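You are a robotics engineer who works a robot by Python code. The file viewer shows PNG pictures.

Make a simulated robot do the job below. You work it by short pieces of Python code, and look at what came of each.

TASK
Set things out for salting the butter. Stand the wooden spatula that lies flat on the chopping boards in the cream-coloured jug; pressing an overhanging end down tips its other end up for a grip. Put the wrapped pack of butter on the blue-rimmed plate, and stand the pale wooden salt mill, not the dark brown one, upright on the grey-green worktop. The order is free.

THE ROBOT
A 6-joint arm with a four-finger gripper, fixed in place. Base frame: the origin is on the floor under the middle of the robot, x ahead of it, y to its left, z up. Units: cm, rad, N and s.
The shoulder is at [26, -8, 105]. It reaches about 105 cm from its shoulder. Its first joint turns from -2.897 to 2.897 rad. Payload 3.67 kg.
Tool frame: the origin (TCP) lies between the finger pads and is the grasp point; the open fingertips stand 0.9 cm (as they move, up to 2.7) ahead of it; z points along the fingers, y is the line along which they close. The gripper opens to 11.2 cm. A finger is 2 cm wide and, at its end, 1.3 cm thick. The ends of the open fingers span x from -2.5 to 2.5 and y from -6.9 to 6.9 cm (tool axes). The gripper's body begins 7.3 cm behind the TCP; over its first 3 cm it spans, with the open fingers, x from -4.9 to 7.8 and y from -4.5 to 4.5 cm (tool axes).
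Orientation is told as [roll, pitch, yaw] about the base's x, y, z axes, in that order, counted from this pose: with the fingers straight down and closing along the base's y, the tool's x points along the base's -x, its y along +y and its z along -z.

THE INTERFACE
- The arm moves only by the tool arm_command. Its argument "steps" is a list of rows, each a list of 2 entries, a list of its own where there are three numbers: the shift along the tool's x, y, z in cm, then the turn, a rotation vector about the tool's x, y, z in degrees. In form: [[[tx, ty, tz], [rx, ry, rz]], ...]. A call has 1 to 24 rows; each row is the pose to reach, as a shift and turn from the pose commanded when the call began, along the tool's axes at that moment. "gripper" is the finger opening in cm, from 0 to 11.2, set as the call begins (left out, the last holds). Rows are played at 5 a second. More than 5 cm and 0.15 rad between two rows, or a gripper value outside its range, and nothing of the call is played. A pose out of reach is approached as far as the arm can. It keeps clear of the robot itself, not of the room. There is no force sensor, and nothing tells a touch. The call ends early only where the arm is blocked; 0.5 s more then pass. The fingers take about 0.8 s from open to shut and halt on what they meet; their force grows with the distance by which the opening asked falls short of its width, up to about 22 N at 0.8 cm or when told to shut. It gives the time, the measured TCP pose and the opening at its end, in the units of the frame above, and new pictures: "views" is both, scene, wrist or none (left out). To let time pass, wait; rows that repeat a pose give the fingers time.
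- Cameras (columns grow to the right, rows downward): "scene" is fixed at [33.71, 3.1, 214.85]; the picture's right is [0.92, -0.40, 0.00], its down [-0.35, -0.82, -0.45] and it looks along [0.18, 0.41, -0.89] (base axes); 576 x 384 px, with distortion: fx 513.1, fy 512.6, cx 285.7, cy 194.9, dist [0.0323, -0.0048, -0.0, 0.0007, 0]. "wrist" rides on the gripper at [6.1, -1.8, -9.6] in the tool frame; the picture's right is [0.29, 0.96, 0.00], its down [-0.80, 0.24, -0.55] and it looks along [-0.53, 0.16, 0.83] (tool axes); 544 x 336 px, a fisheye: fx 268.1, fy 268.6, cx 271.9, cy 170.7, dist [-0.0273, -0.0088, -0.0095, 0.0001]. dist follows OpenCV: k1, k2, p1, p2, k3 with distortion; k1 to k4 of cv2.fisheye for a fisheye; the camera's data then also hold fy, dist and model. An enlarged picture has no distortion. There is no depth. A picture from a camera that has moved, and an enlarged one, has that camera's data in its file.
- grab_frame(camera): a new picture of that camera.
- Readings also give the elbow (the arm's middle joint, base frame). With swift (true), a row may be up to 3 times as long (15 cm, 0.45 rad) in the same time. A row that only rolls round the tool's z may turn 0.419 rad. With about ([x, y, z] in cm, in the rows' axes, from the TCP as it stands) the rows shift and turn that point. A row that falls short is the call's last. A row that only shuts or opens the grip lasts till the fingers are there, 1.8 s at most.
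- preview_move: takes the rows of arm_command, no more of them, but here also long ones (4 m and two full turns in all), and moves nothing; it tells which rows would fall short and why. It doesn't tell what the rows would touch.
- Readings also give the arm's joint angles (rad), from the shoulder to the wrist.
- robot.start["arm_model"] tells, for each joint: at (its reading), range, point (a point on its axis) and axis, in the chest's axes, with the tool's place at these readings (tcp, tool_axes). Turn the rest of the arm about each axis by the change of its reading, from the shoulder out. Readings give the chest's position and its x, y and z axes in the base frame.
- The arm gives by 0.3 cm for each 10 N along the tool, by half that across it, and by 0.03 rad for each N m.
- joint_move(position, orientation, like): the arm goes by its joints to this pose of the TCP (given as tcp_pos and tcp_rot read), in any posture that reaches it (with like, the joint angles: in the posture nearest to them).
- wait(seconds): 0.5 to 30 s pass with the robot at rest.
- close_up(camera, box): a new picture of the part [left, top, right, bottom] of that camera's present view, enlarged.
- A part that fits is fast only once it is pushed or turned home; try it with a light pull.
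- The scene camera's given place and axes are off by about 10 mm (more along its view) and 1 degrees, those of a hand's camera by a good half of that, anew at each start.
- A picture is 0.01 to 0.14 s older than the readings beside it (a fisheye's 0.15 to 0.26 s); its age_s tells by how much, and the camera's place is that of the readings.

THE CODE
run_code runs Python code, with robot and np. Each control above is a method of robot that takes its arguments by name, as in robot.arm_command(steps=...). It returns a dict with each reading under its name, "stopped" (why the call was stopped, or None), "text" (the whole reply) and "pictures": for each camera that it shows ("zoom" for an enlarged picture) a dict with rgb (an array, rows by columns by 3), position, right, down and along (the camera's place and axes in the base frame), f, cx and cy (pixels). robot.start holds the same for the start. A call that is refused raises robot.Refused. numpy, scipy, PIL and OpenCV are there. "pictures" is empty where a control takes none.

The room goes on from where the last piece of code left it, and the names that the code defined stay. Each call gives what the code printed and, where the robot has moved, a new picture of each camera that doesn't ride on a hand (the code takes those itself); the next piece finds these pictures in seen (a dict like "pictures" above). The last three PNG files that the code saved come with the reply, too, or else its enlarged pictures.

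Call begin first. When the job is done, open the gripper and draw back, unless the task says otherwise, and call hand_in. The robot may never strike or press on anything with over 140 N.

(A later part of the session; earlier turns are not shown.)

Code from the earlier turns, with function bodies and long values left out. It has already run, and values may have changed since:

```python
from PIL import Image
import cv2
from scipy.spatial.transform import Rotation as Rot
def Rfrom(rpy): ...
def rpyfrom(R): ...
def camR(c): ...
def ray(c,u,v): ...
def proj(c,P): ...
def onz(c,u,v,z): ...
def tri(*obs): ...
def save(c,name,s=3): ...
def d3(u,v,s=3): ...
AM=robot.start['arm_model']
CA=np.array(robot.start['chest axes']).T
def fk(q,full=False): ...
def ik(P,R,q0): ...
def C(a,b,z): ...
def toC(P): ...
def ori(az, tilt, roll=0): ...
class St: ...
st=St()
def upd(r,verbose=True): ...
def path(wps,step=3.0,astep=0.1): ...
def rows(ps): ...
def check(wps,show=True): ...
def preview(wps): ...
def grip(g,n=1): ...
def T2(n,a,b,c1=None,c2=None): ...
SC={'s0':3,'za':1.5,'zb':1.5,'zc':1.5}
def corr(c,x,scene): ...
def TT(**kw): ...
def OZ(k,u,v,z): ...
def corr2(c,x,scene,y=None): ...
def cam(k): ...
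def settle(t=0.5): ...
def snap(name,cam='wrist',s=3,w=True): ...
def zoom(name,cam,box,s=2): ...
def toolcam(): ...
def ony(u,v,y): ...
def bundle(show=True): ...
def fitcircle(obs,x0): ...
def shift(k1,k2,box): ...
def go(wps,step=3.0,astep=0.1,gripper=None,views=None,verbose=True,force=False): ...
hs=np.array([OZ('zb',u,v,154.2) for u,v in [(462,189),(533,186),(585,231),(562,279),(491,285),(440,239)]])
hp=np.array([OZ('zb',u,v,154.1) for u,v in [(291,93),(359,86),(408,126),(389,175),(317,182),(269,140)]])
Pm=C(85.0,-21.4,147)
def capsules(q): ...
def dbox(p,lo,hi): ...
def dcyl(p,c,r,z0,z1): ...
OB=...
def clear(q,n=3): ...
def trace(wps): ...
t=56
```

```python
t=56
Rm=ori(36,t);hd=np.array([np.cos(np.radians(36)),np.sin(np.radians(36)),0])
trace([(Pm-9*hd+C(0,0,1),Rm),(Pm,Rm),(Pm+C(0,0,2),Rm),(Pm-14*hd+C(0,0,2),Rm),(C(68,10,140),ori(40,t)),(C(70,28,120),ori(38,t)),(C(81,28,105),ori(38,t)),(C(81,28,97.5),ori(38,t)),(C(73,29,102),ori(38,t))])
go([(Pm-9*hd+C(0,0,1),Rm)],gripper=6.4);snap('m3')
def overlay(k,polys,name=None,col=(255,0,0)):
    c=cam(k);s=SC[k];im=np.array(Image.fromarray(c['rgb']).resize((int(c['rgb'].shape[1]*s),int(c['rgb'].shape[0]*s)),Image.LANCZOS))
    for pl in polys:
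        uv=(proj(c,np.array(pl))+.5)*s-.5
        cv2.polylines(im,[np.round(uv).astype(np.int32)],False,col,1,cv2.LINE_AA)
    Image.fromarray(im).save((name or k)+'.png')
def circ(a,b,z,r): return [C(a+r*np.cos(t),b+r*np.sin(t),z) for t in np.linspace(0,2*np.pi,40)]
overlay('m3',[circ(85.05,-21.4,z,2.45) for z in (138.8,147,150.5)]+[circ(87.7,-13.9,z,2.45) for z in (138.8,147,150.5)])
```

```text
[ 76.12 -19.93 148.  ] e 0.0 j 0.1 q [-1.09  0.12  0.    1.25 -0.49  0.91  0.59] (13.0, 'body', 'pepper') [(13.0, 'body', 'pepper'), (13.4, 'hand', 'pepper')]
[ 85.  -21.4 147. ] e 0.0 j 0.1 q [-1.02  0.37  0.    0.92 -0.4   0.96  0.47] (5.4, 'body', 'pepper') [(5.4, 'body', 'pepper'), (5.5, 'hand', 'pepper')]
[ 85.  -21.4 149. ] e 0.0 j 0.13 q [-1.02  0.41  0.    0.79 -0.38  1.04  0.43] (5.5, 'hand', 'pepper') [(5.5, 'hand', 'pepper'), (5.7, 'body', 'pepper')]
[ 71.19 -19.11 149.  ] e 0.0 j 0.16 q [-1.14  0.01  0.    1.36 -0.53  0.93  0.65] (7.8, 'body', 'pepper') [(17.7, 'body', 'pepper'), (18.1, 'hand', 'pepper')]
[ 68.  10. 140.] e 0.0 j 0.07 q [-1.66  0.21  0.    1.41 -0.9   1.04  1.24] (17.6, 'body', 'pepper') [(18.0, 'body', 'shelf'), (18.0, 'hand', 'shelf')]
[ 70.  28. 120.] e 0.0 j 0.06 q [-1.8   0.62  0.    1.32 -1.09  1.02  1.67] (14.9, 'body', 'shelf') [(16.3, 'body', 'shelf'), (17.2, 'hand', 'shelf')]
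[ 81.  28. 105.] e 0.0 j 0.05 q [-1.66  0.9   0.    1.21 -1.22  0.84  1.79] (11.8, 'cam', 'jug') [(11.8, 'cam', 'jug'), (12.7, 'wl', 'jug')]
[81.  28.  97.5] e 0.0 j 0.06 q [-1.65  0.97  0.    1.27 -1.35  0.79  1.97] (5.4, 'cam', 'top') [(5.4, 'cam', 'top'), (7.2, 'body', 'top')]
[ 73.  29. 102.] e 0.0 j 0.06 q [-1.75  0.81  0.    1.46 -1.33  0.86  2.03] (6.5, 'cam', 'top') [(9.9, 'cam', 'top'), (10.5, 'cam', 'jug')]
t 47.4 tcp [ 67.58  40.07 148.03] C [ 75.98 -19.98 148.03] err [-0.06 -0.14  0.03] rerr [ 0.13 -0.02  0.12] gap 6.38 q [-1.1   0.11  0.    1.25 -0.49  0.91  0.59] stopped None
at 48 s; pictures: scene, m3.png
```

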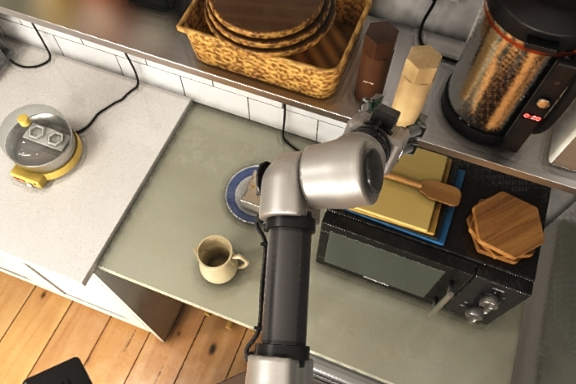

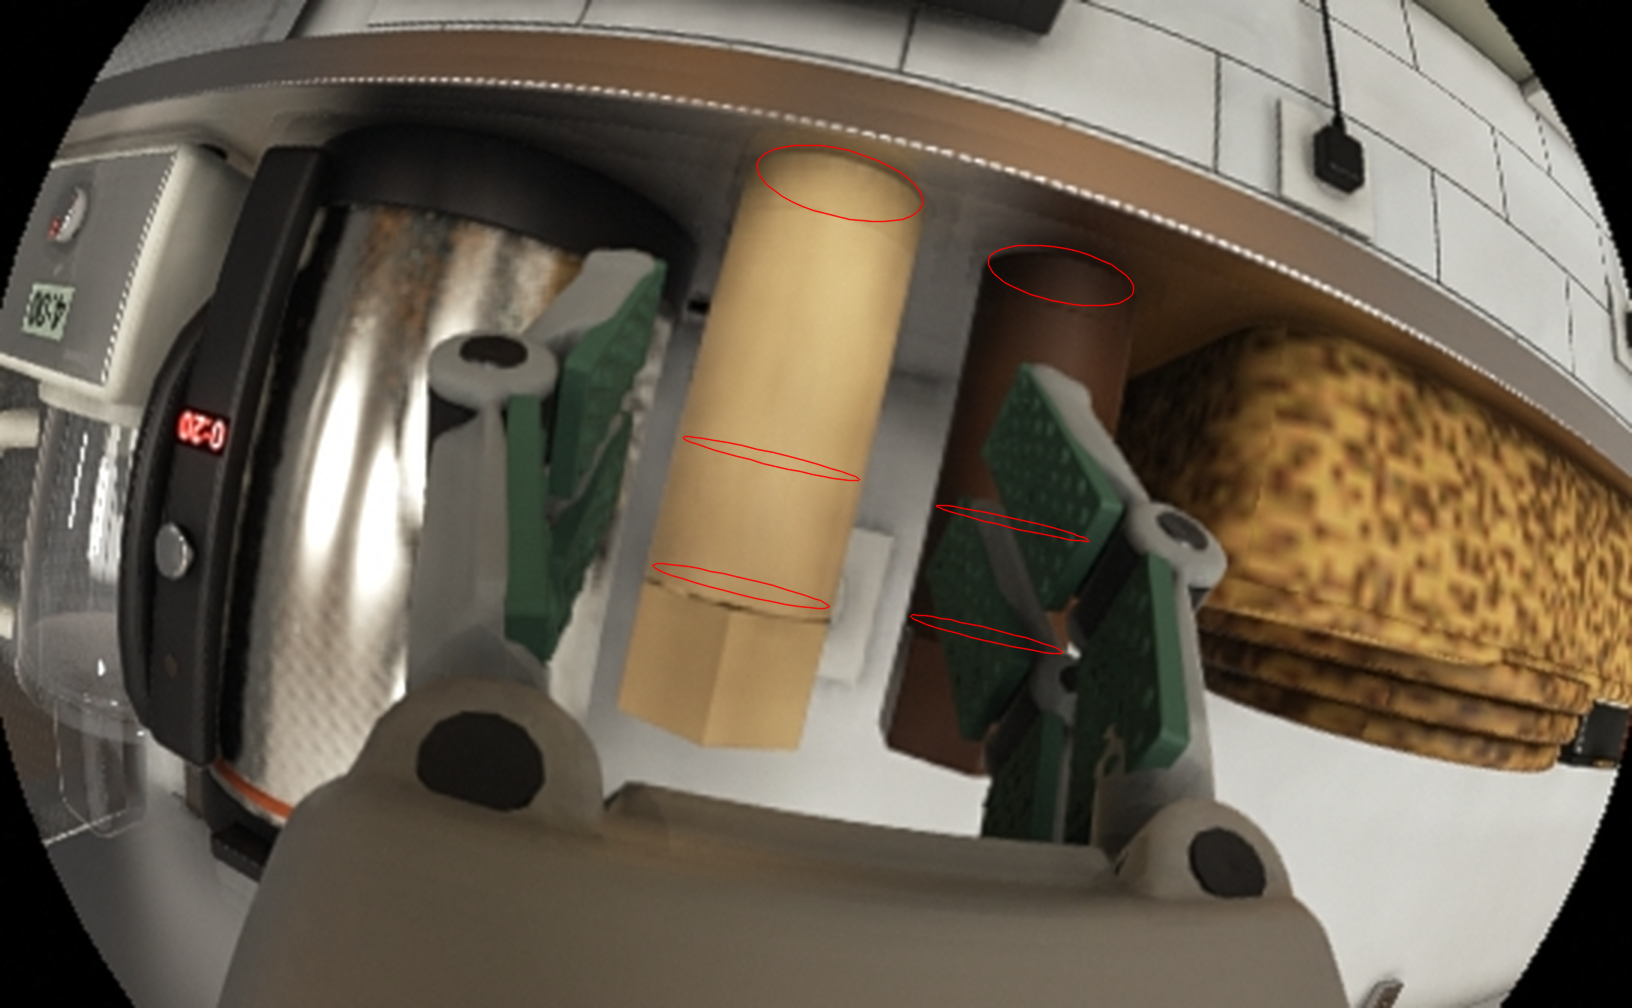

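```python
Pg=C(85.05,-21.47,147)-0.6*hd
go([(Pg-4*hd,Rm)],step=1.5);snap('m4')
go([(Pg,Rm)],step=1.0);snap('m5')
overlay('m5',[circ(85.05,-21.4,z,2.45) for z in (138.8,147,150.5)]+[circ(87.7,-13.9,z,2.45) for z in (138.8,147,150.5)])
```

```text
t 49.1 tcp [ 71.28  42.68 146.98] C [ 80.44 -20.79 146.98] err [-0.   -0.1  -0.02] rerr [-0.04  0.21  0.12] gap 6.38 q [-1.05  0.22  0.    1.13 -0.45  0.91  0.54] stopped None
t 50.9 tcp [ 74.42  45.   146.98] C [ 84.3  -21.39 146.98] err [-0.1  -0.13 -0.02] rerr [-0.01  0.23  0.17] gap 6.38 q [-1.03  0.34  0.    0.96 -0.4   0.95  0.47] stopped None
at 51 s; pictures: scene, m4.png, m5.png
```

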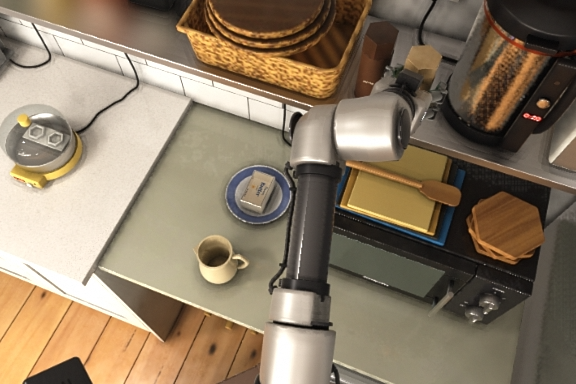

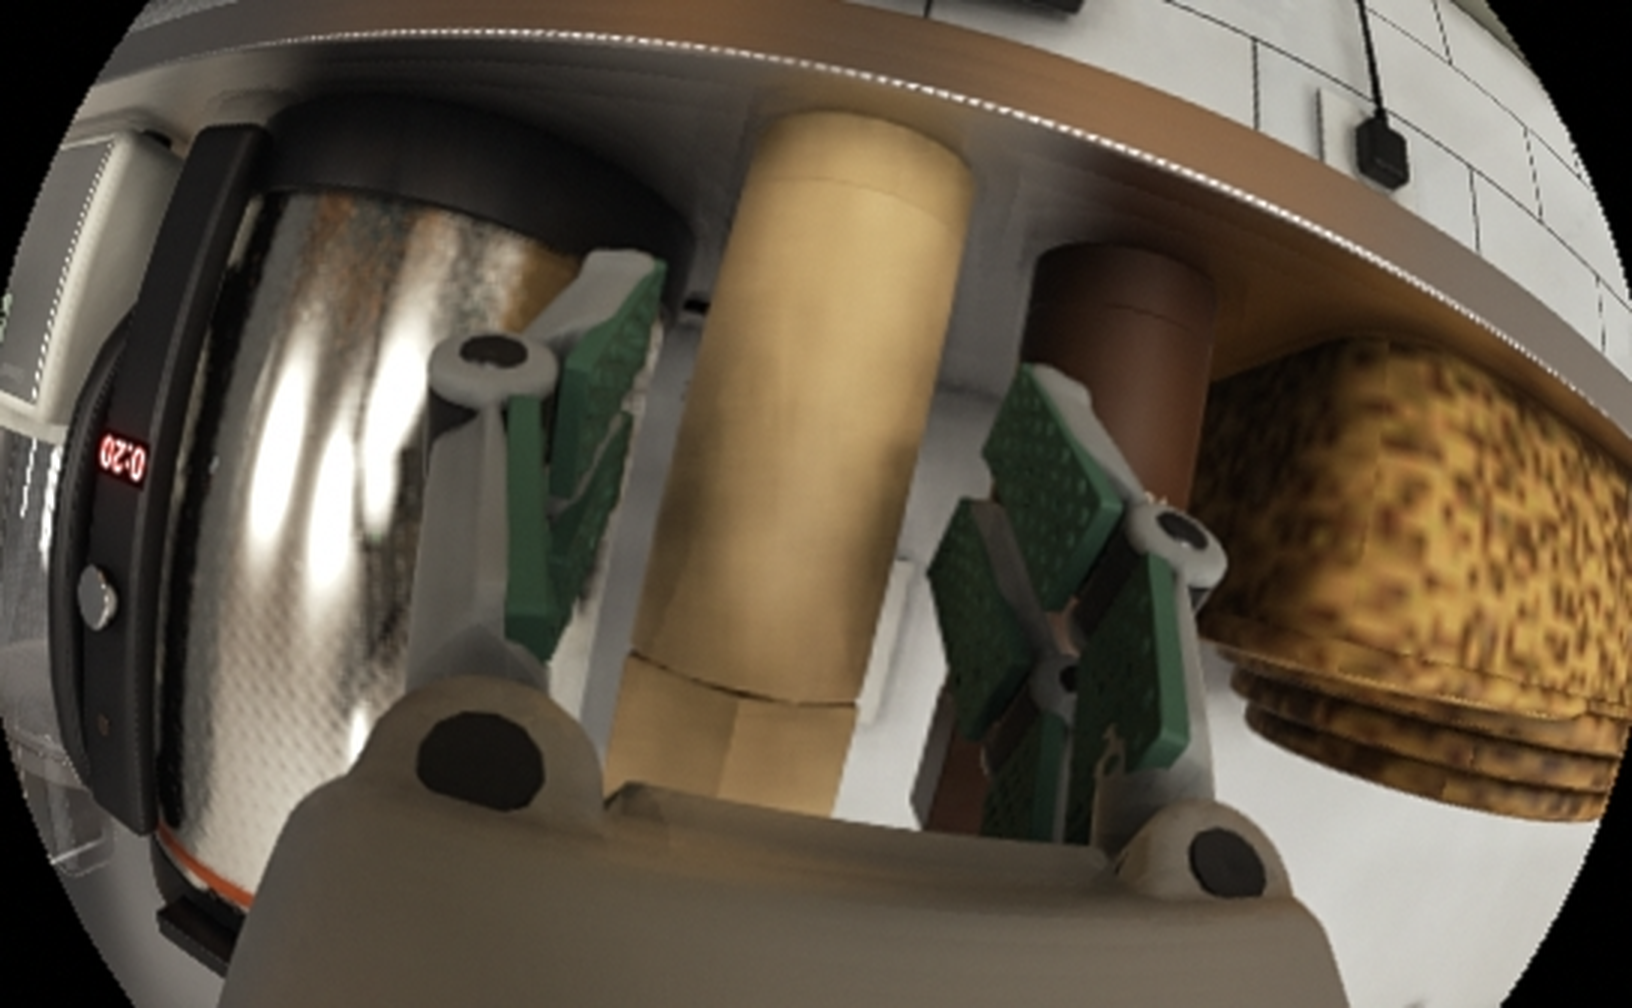

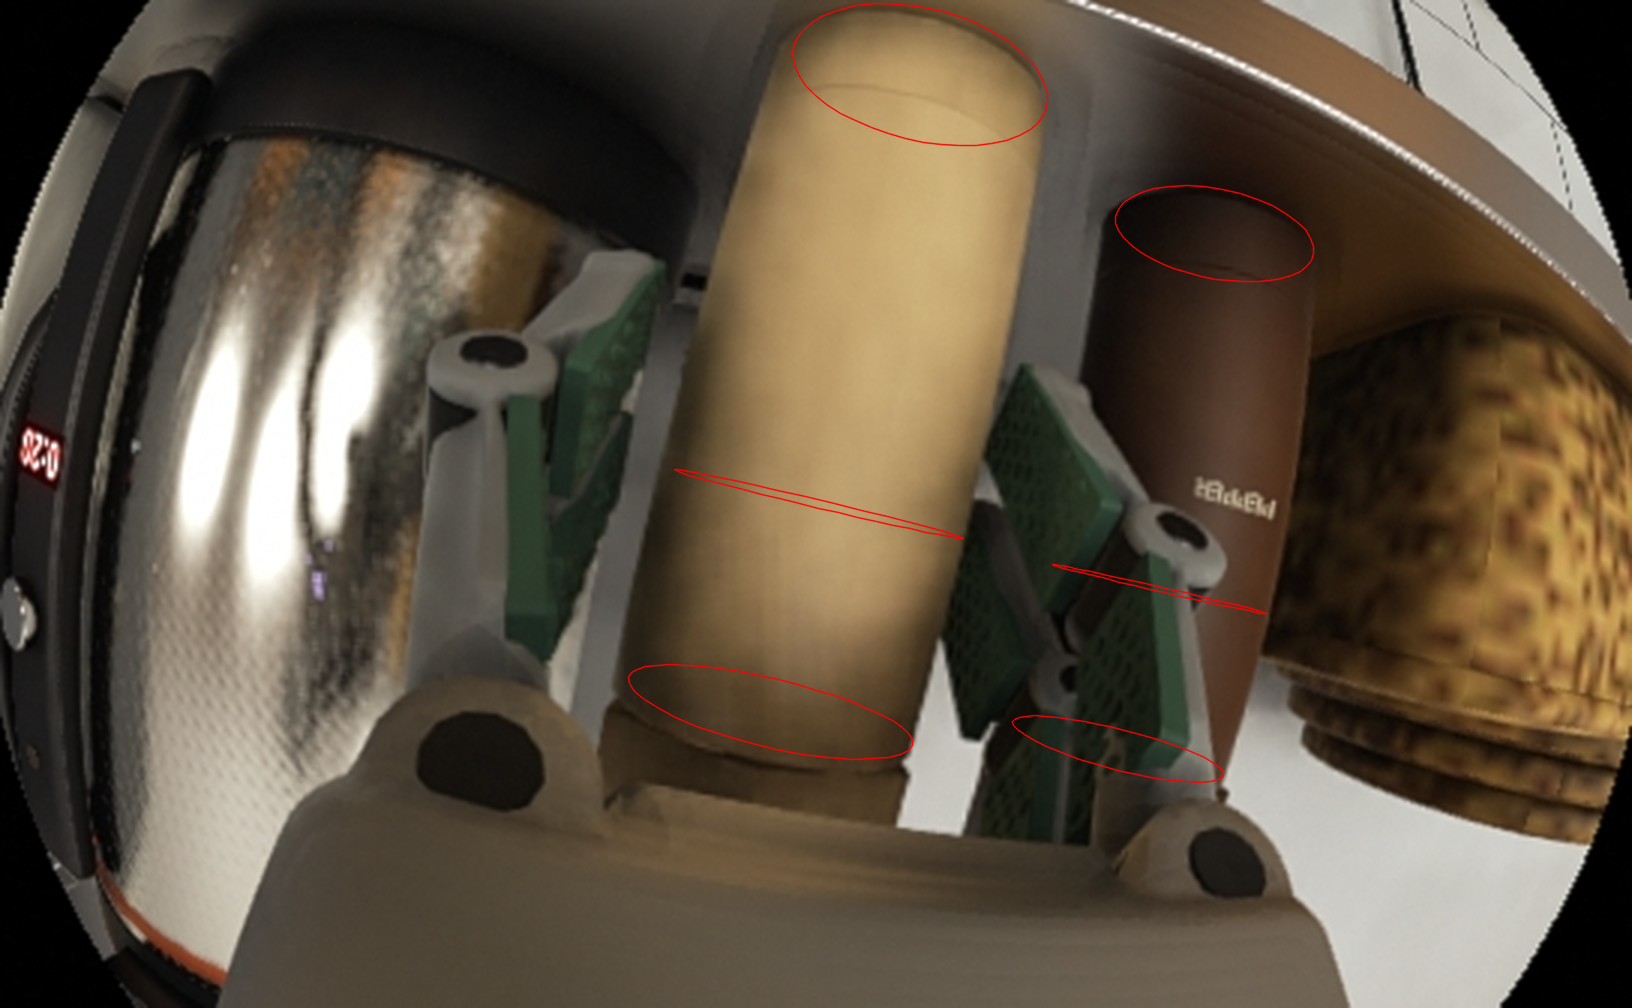

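```python
grip(5.4);grip(4.2,3);snap('m6')
go([(Pg+C(0,0,2),Rm)],step=0.7);snap('m7')
print(shift('m6','m7',(620,600,900,800)))
```

```text
t 52.1 tcp [ 74.41  45.01 147.  ] C [ 84.3  -21.38 147.  ] err [-0.11 -0.12  0.  ] rerr [0.03 0.12 0.07] gap 5.43 q [-1.03  0.34  0.    0.95 -0.4   0.95  0.47] stopped None
t 53.3 tcp [ 74.47  45.01 146.79] C [ 84.34 -21.42 146.79] err [-0.05 -0.12 -0.21] rerr [-0.01  0.23  0.23] gap 5.09 q [-1.03  0.34  0.    0.96 -0.4   0.95  0.47] stopped None
t 54.8 tcp [ 74.38  45.1  148.93] C [ 84.34 -21.29 148.93] err [-0.14 -0.03 -0.07] rerr [-0.08  0.33  0.23] gap 5.09 q [-1.03  0.38  0.    0.83 -0.38  1.03  0.43] stopped None
(array([-0.15, -0.05]), 1.0)
at 55 s; pictures: scene, m6.png, m7.png
```

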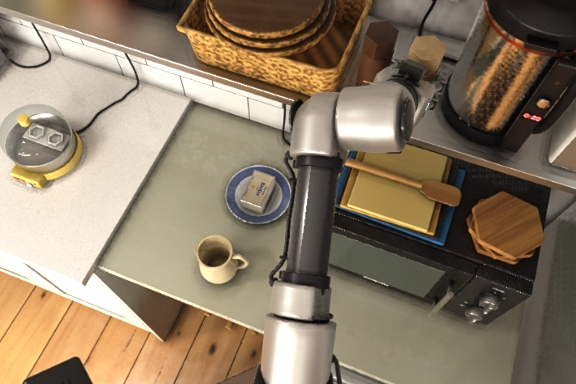

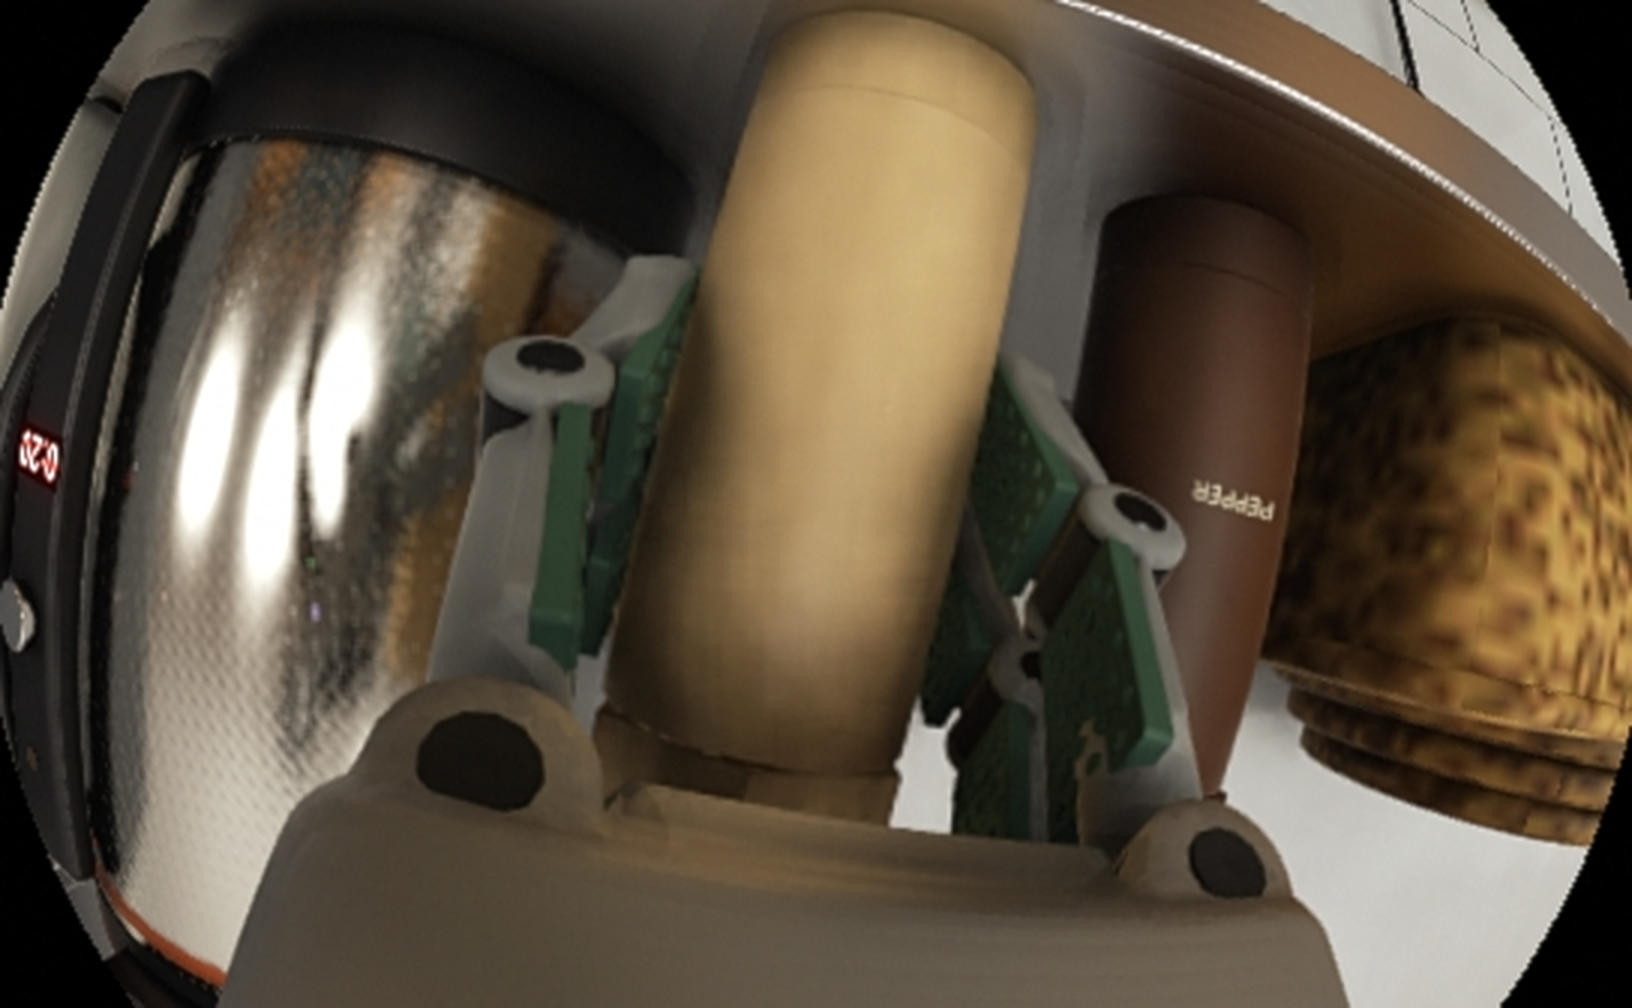

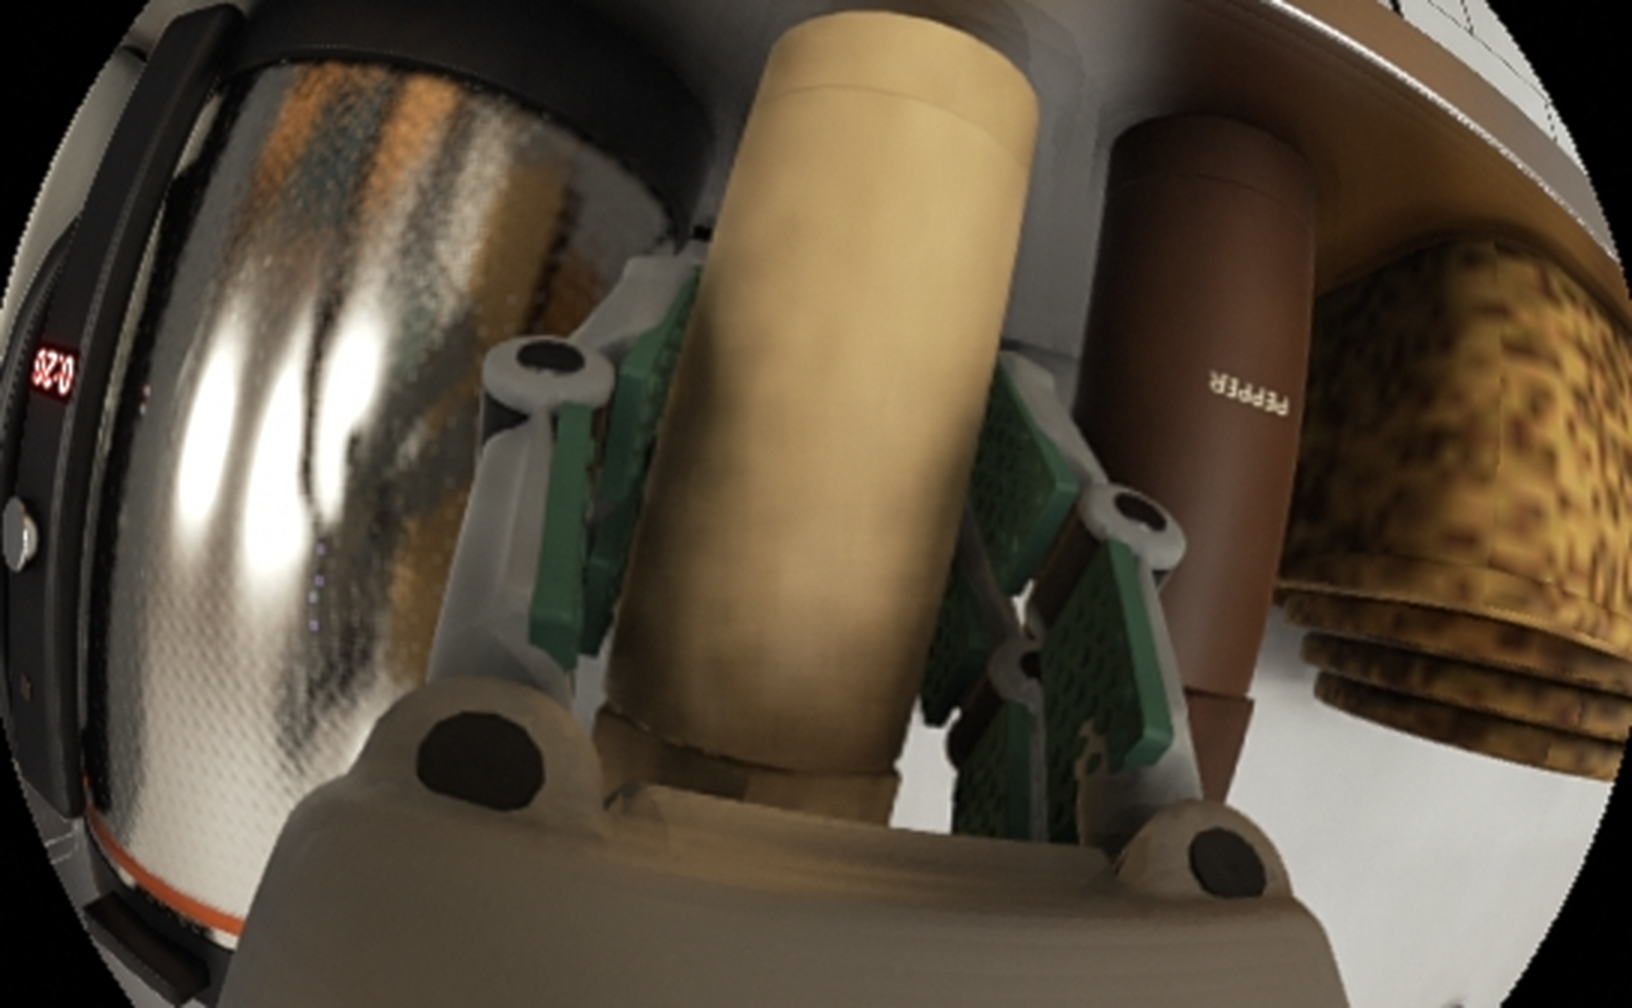

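```python
Rd=ori(38,56)
go([(Pg-14*hd+C(0,0,2),Rm)],step=2)
go([(C(68,10,140),ori(40,56)),(C(70,28,120),Rd),(C(80,28,105),Rd)],step=3)
go([(C(80,28,99.5),Rd)],step=1.5);snap('m8');print(shift('m7','m8',(620,600,900,800)))
```

```text
t 57.5 tcp [ 63.22  36.84 148.95] C [ 70.62 -19.15 148.95] err [ 0.03 -0.06 -0.05] rerr [-0.16  0.27  0.09] gap 5.09 q [-1.15 -0.01  0.    1.37 -0.53  0.94  0.65] stopped None
t 63.7 tcp [ 36.13  76.38 105.05] C [ 79.75  27.9  105.05] err [-0.11 -0.24  0.05] rerr [-0.04 -0.15  0.08] gap 5.09 q [-1.68  0.86  0.    1.28 -1.25  0.84  1.84] stopped None
t 64.9 tcp [36.12 76.48 99.32] C [79.82 27.98 99.32] err [-0.12 -0.14 -0.18] rerr [-0.09 -0.19  0.05] gap 5.09 q [-1.67  0.92  0.    1.32 -1.34  0.8   1.97] stopped None
(array([-0.25, -0.35]), 0.93)
at 65 s; pictures: scene, m8.png
```

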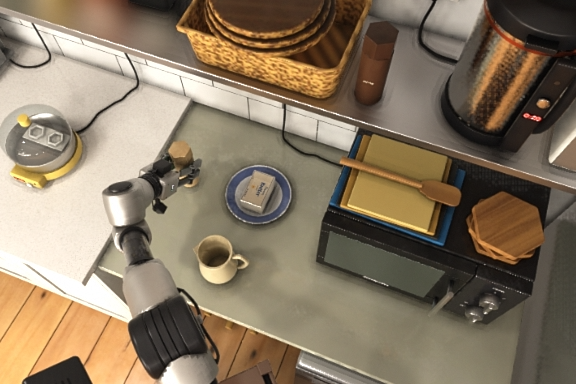

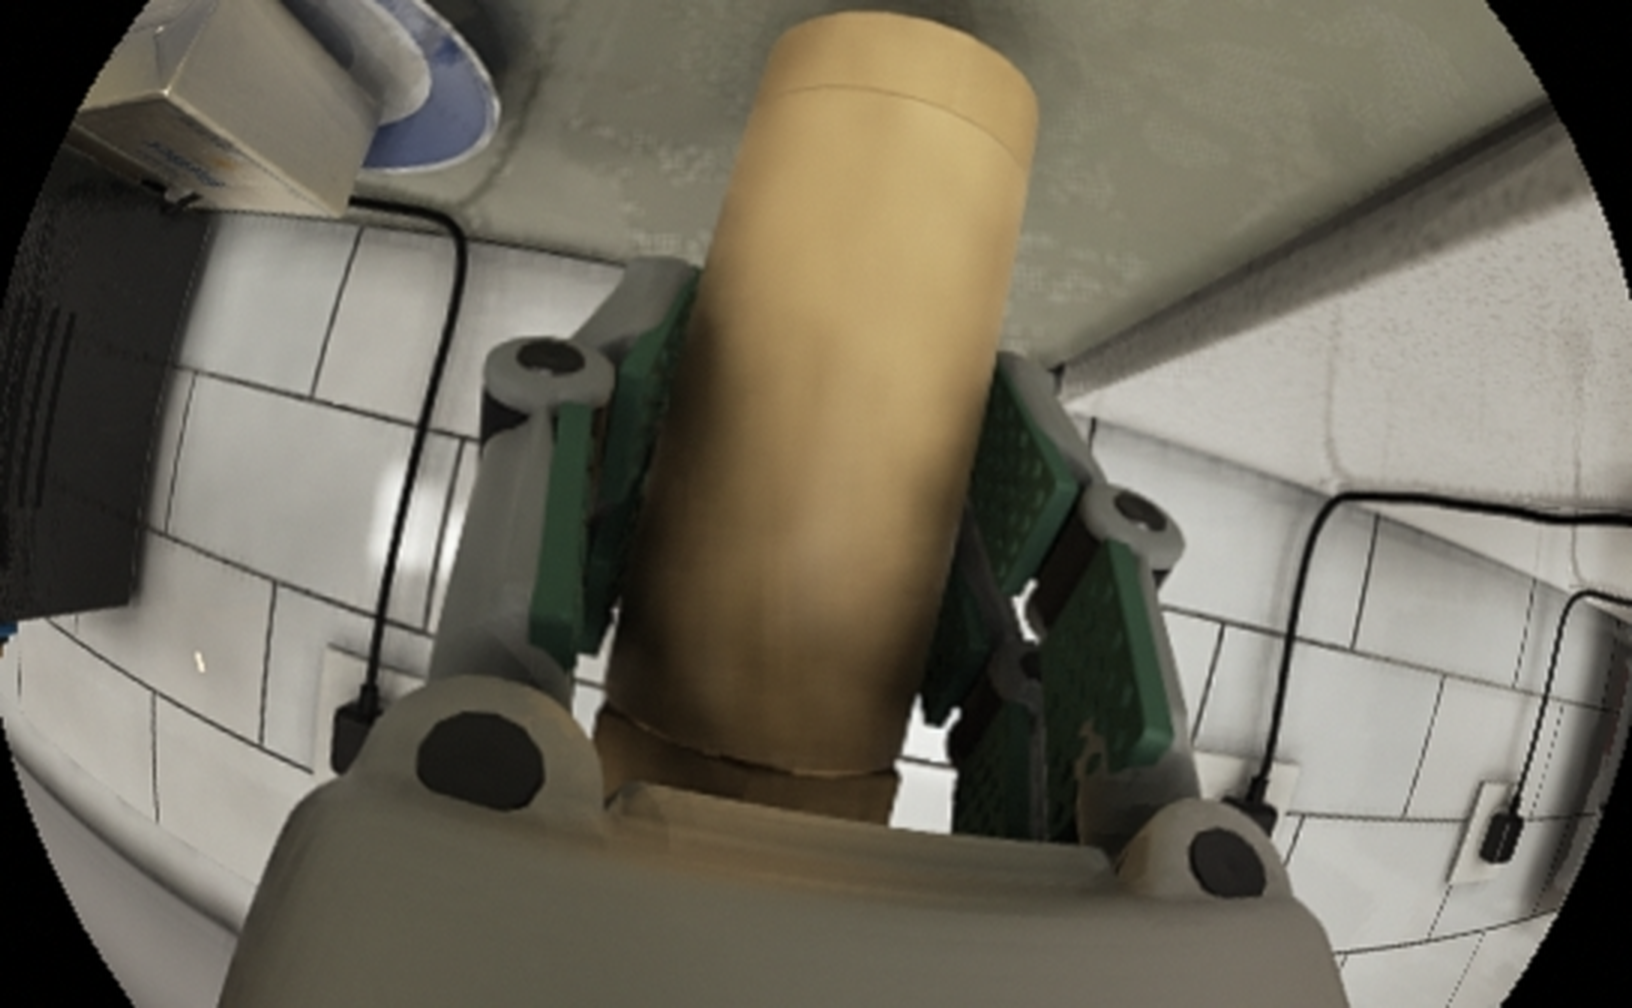

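```python
for z in (98.3,97.9,97.65,97.4,97.15,96.9,96.65):
    go([(C(80,28,z),Rd)],verbose=False);snap('m9')
    s1=shift('m8','m9',(620,600,900,800))
    print(z,st.mP[2],s1,np.degrees(Rot.from_matrix(st.mR@st.R.T).as_rotvec()))
    if st.mP[2]-z>0.17 or np.abs(s1[0]).max()>0.7: break
```

```text
98.3 98.24 (array([-0.15, -0.15]), 0.99) [-0.08 -0.11  0.08]
97.9 97.8 (array([-0.05, -0.15]), 0.99) [-0.06 -0.02  0.24]
97.65 97.6 (array([-0.05, -0.05]), 0.99) [-0.06 -0.02  0.24]
97.4 97.41 (array([-0.15, -0.15]), 0.99) [-0.06 -0.02  0.24]
97.15 97.03 (array([-0.05, -0.15]), 1.0) [-0.06 -0.02  0.24]
96.9 96.95 (array([-0.35, -0.15]), 0.99) [-0.   -0.05  0.28]
96.65 96.95 (array([-0.55, -0.15]), 0.99) [ 0.02 -0.18  0.13]
at 73 s; pictures: scene, m9.png
```

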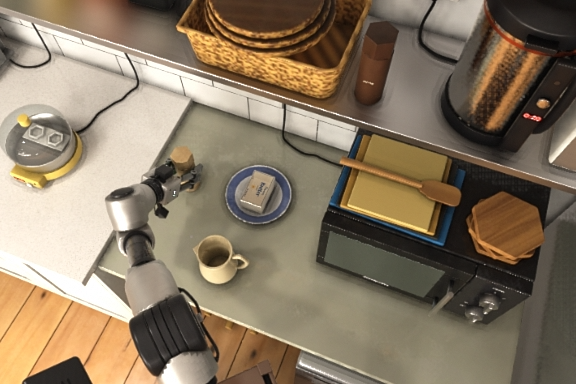

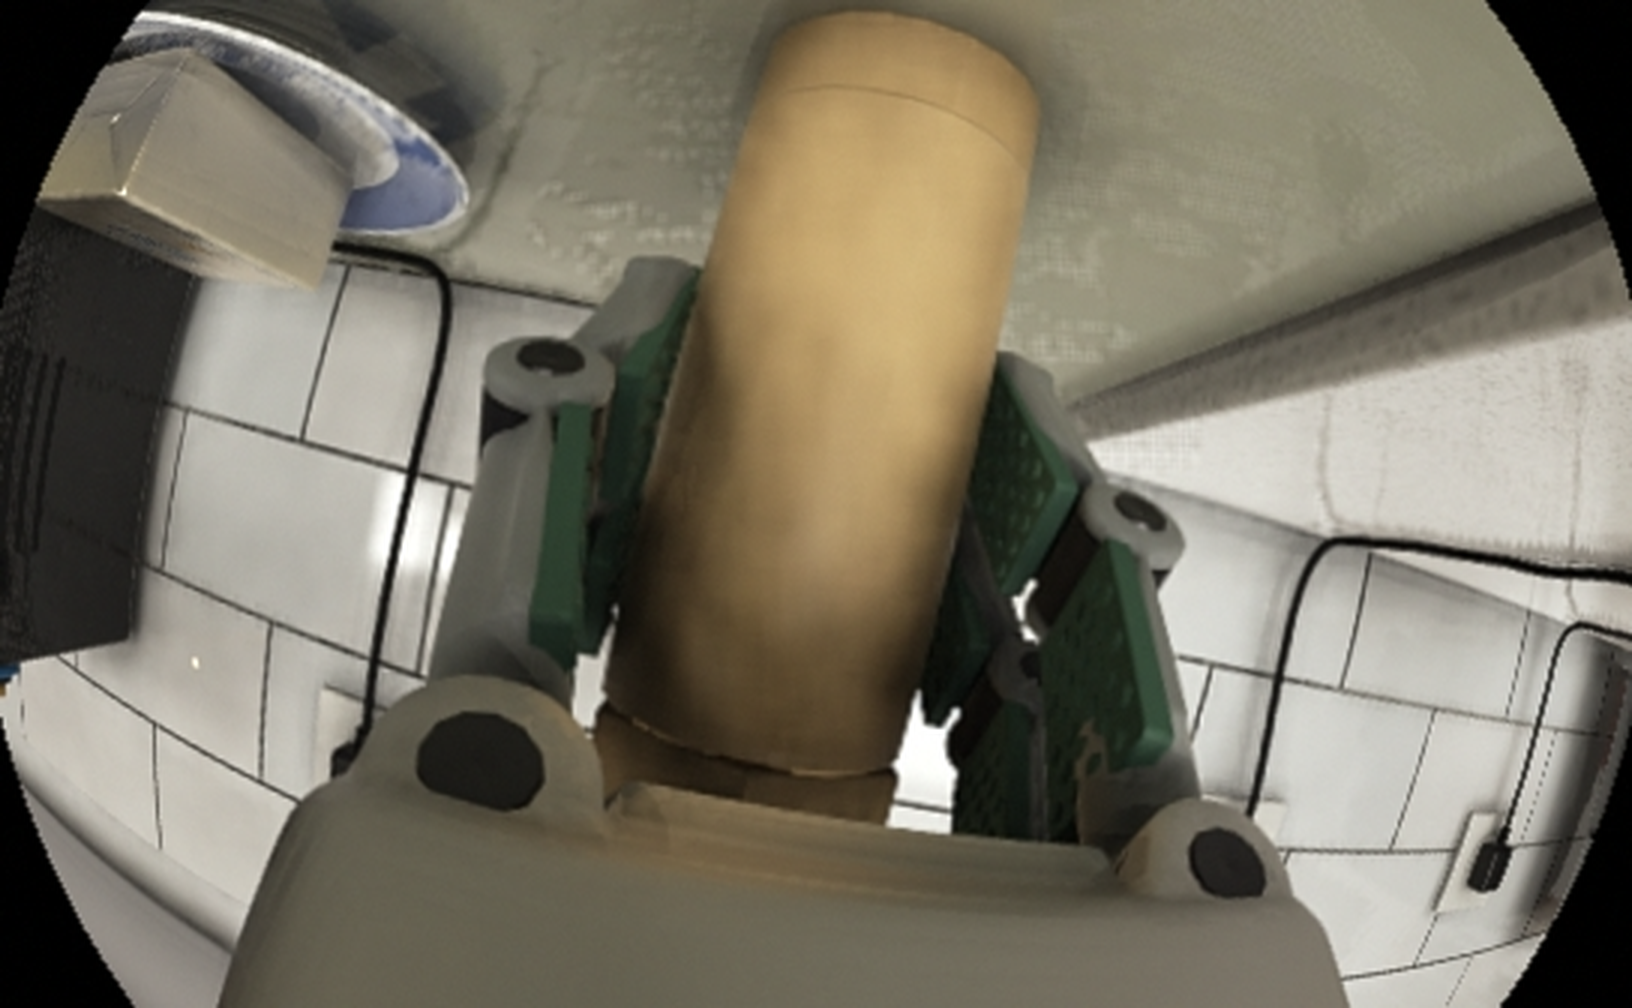

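```python
go([(C(80,28,97.02),Rd)])
grip(5.6);grip(8.5)
hv=np.array([np.cos(np.radians(38)),np.sin(np.radians(38)),0])
go([(C(80,28,101)-9*hv,Rd)],step=1.5);snap('m10')
wp=[(C(68,27,118),Rd),(C(64,0,128),ori(45,45)),(C(72,-24,128),ori(45,35))]
trace(wp)
```

```text
t 73.1 tcp [36.08 76.4  96.95] C [79.73 27.95 96.95] err [-0.16 -0.22 -0.07] rerr [-0.15 -0.02  0.08] gap 5.09 q [-1.66  0.95  0.    1.33 -1.39  0.79  2.02] stopped None
t 74.1 tcp [36.09 76.36 96.96] C [79.71 27.92 96.96] err [-0.15 -0.26 -0.06] rerr [-0.06 -0.02  0.29] gap 5.55 q [-1.66  0.94  0.    1.33 -1.38  0.79  2.02] stopped None
t 74.9 tcp [36.05 76.41 96.97] C [79.72 27.98 96.97] err [-0.19 -0.21 -0.05] rerr [-0.29  0.16  0.26] gap 8.45 q [-1.67  0.95  0.    1.33 -1.38  0.79  2.01] stopped None
t 76.7 tcp [ 28.89  70.84 100.94] C [ 70.73  29.17 100.94] err [-0.25 -0.24 -0.06] rerr [-0.16  0.05  0.25] gap 8.45 q [-1.78  0.79  0.    1.53 -1.36  0.86  2.09] stopped None
[ 68.  27. 118.] e 0.0 j 0.06 q [-1.82  0.57  0.    1.46 -1.13  0.99  1.77] (10.6, 'cam', 'jug') [(17.6, 'cam', 'jug'), (19.0, 'body', 'shelf')]
[ 64.  -0. 128.] e 0.0 j 0.11 q [-1.52 -0.01  0.    1.88 -0.74  0.78  1.14] (17.3, 'cam', 'jug') [(18.6, 'body', 'shelf'), (19.5, 'hand', 'shelf')]
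[ 72. -24. 128.] e 0.0 j 0.11 q [-0.94  0.08  0.    1.6  -0.12  0.85  0.21] (9.1, 'body', 'shelf') [(9.1, 'body', 'shelf'), (10.0, 'hand', 'shelf')]
at 77 s; pictures: scene, m10.png
```

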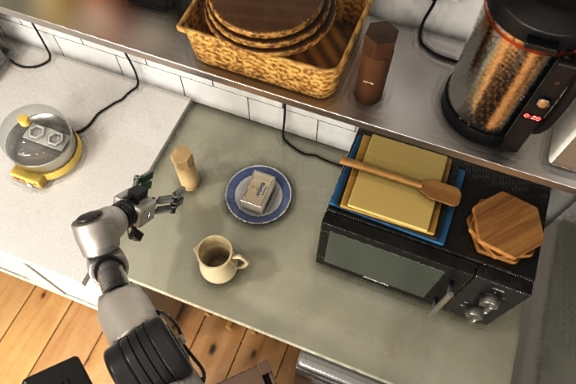

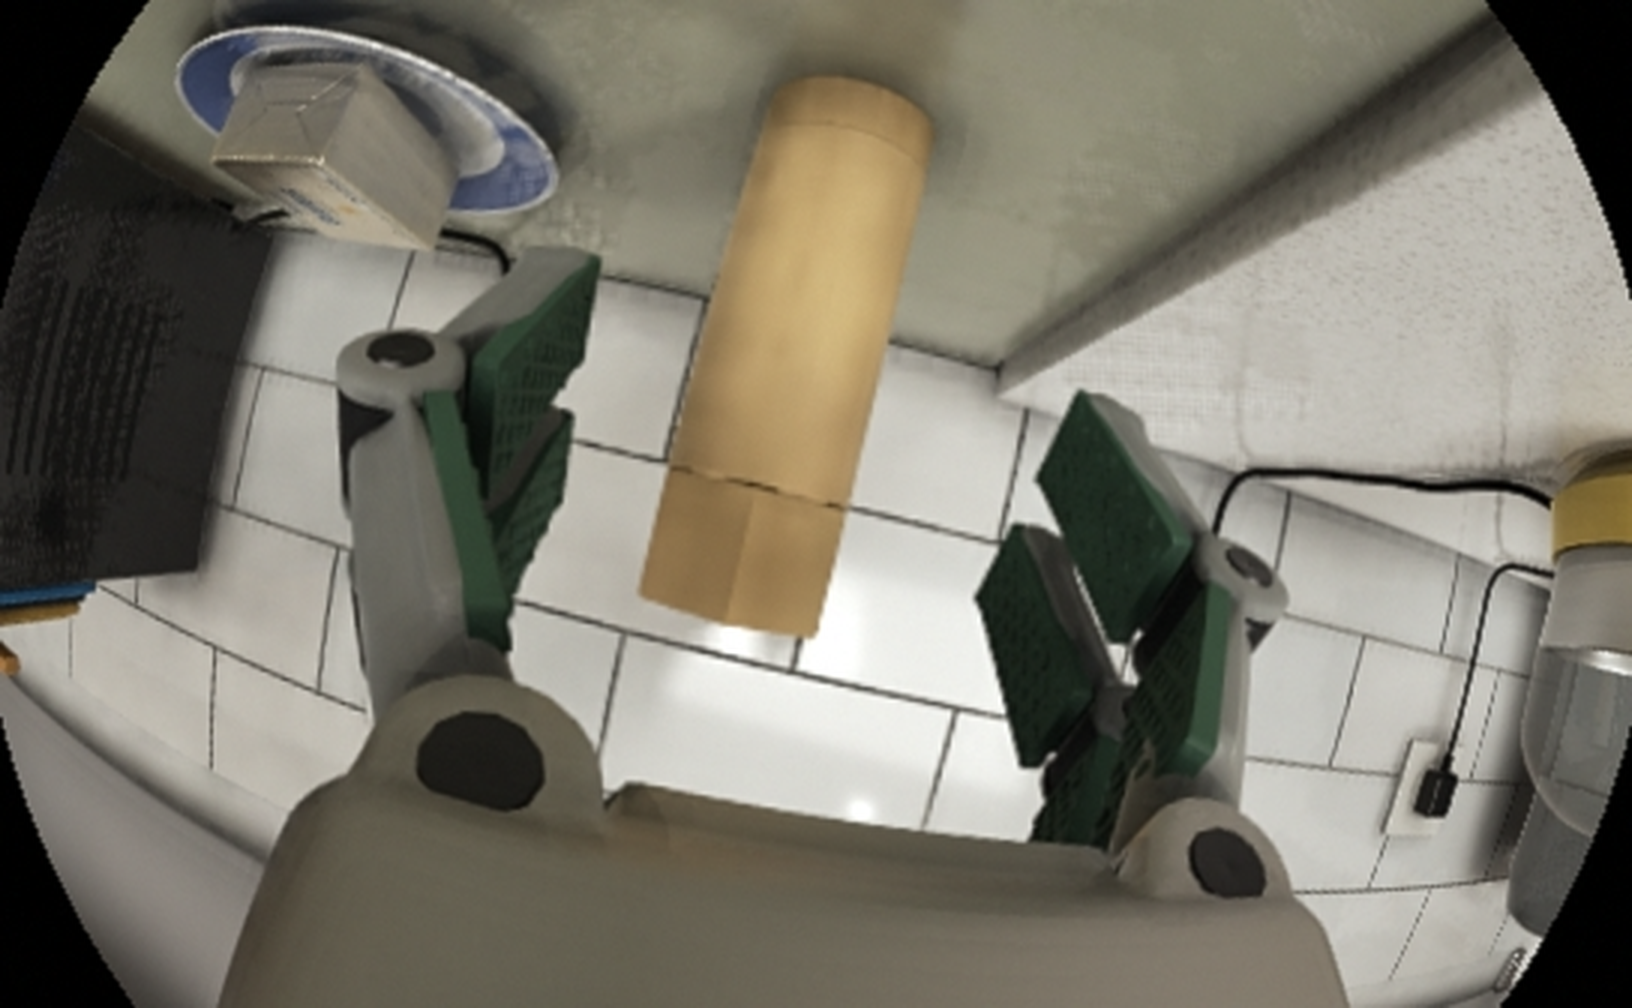

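```python
go([(C(68,27,118),Rd),(C(64,0,128),ori(45,45)),(C(74,-15,126),ori(45,35))],gripper=11.2);snap('p1')
wp=[(C(74,-34,126),ori(45,35))];trace(wp);go(wp);snap('p2')
```

```text
t 82.4 tcp [ 62.54  42.06 126.11] C [ 73.86 -15.   126.11] err [-0.1  -0.1   0.11] rerr [-0.02  0.22  0.19] gap 11.15 q [-1.12  0.14  0.    1.6  -0.26  0.83  0.45] stopped None
[ 74. -34. 126.] e 0.0 j 0.08 q [-0.73  0.16  0.    1.53  0.04  0.84 -0.07] (7.2, 'body', 'shelf') [(7.2, 'body', 'shelf'), (8.1, 'hand', 'shelf')]
t 84.9 tcp [ 76.22  28.79 126.06] C [ 74.02 -34.06 126.06] err [ 0.05 -0.03  0.06] rerr [0.16 0.23 0.29] gap 11.15 q [-0.73  0.15  0.    1.53  0.05  0.85 -0.08] stopped None
at 85 s; pictures: scene, p1.png, p2.png
```

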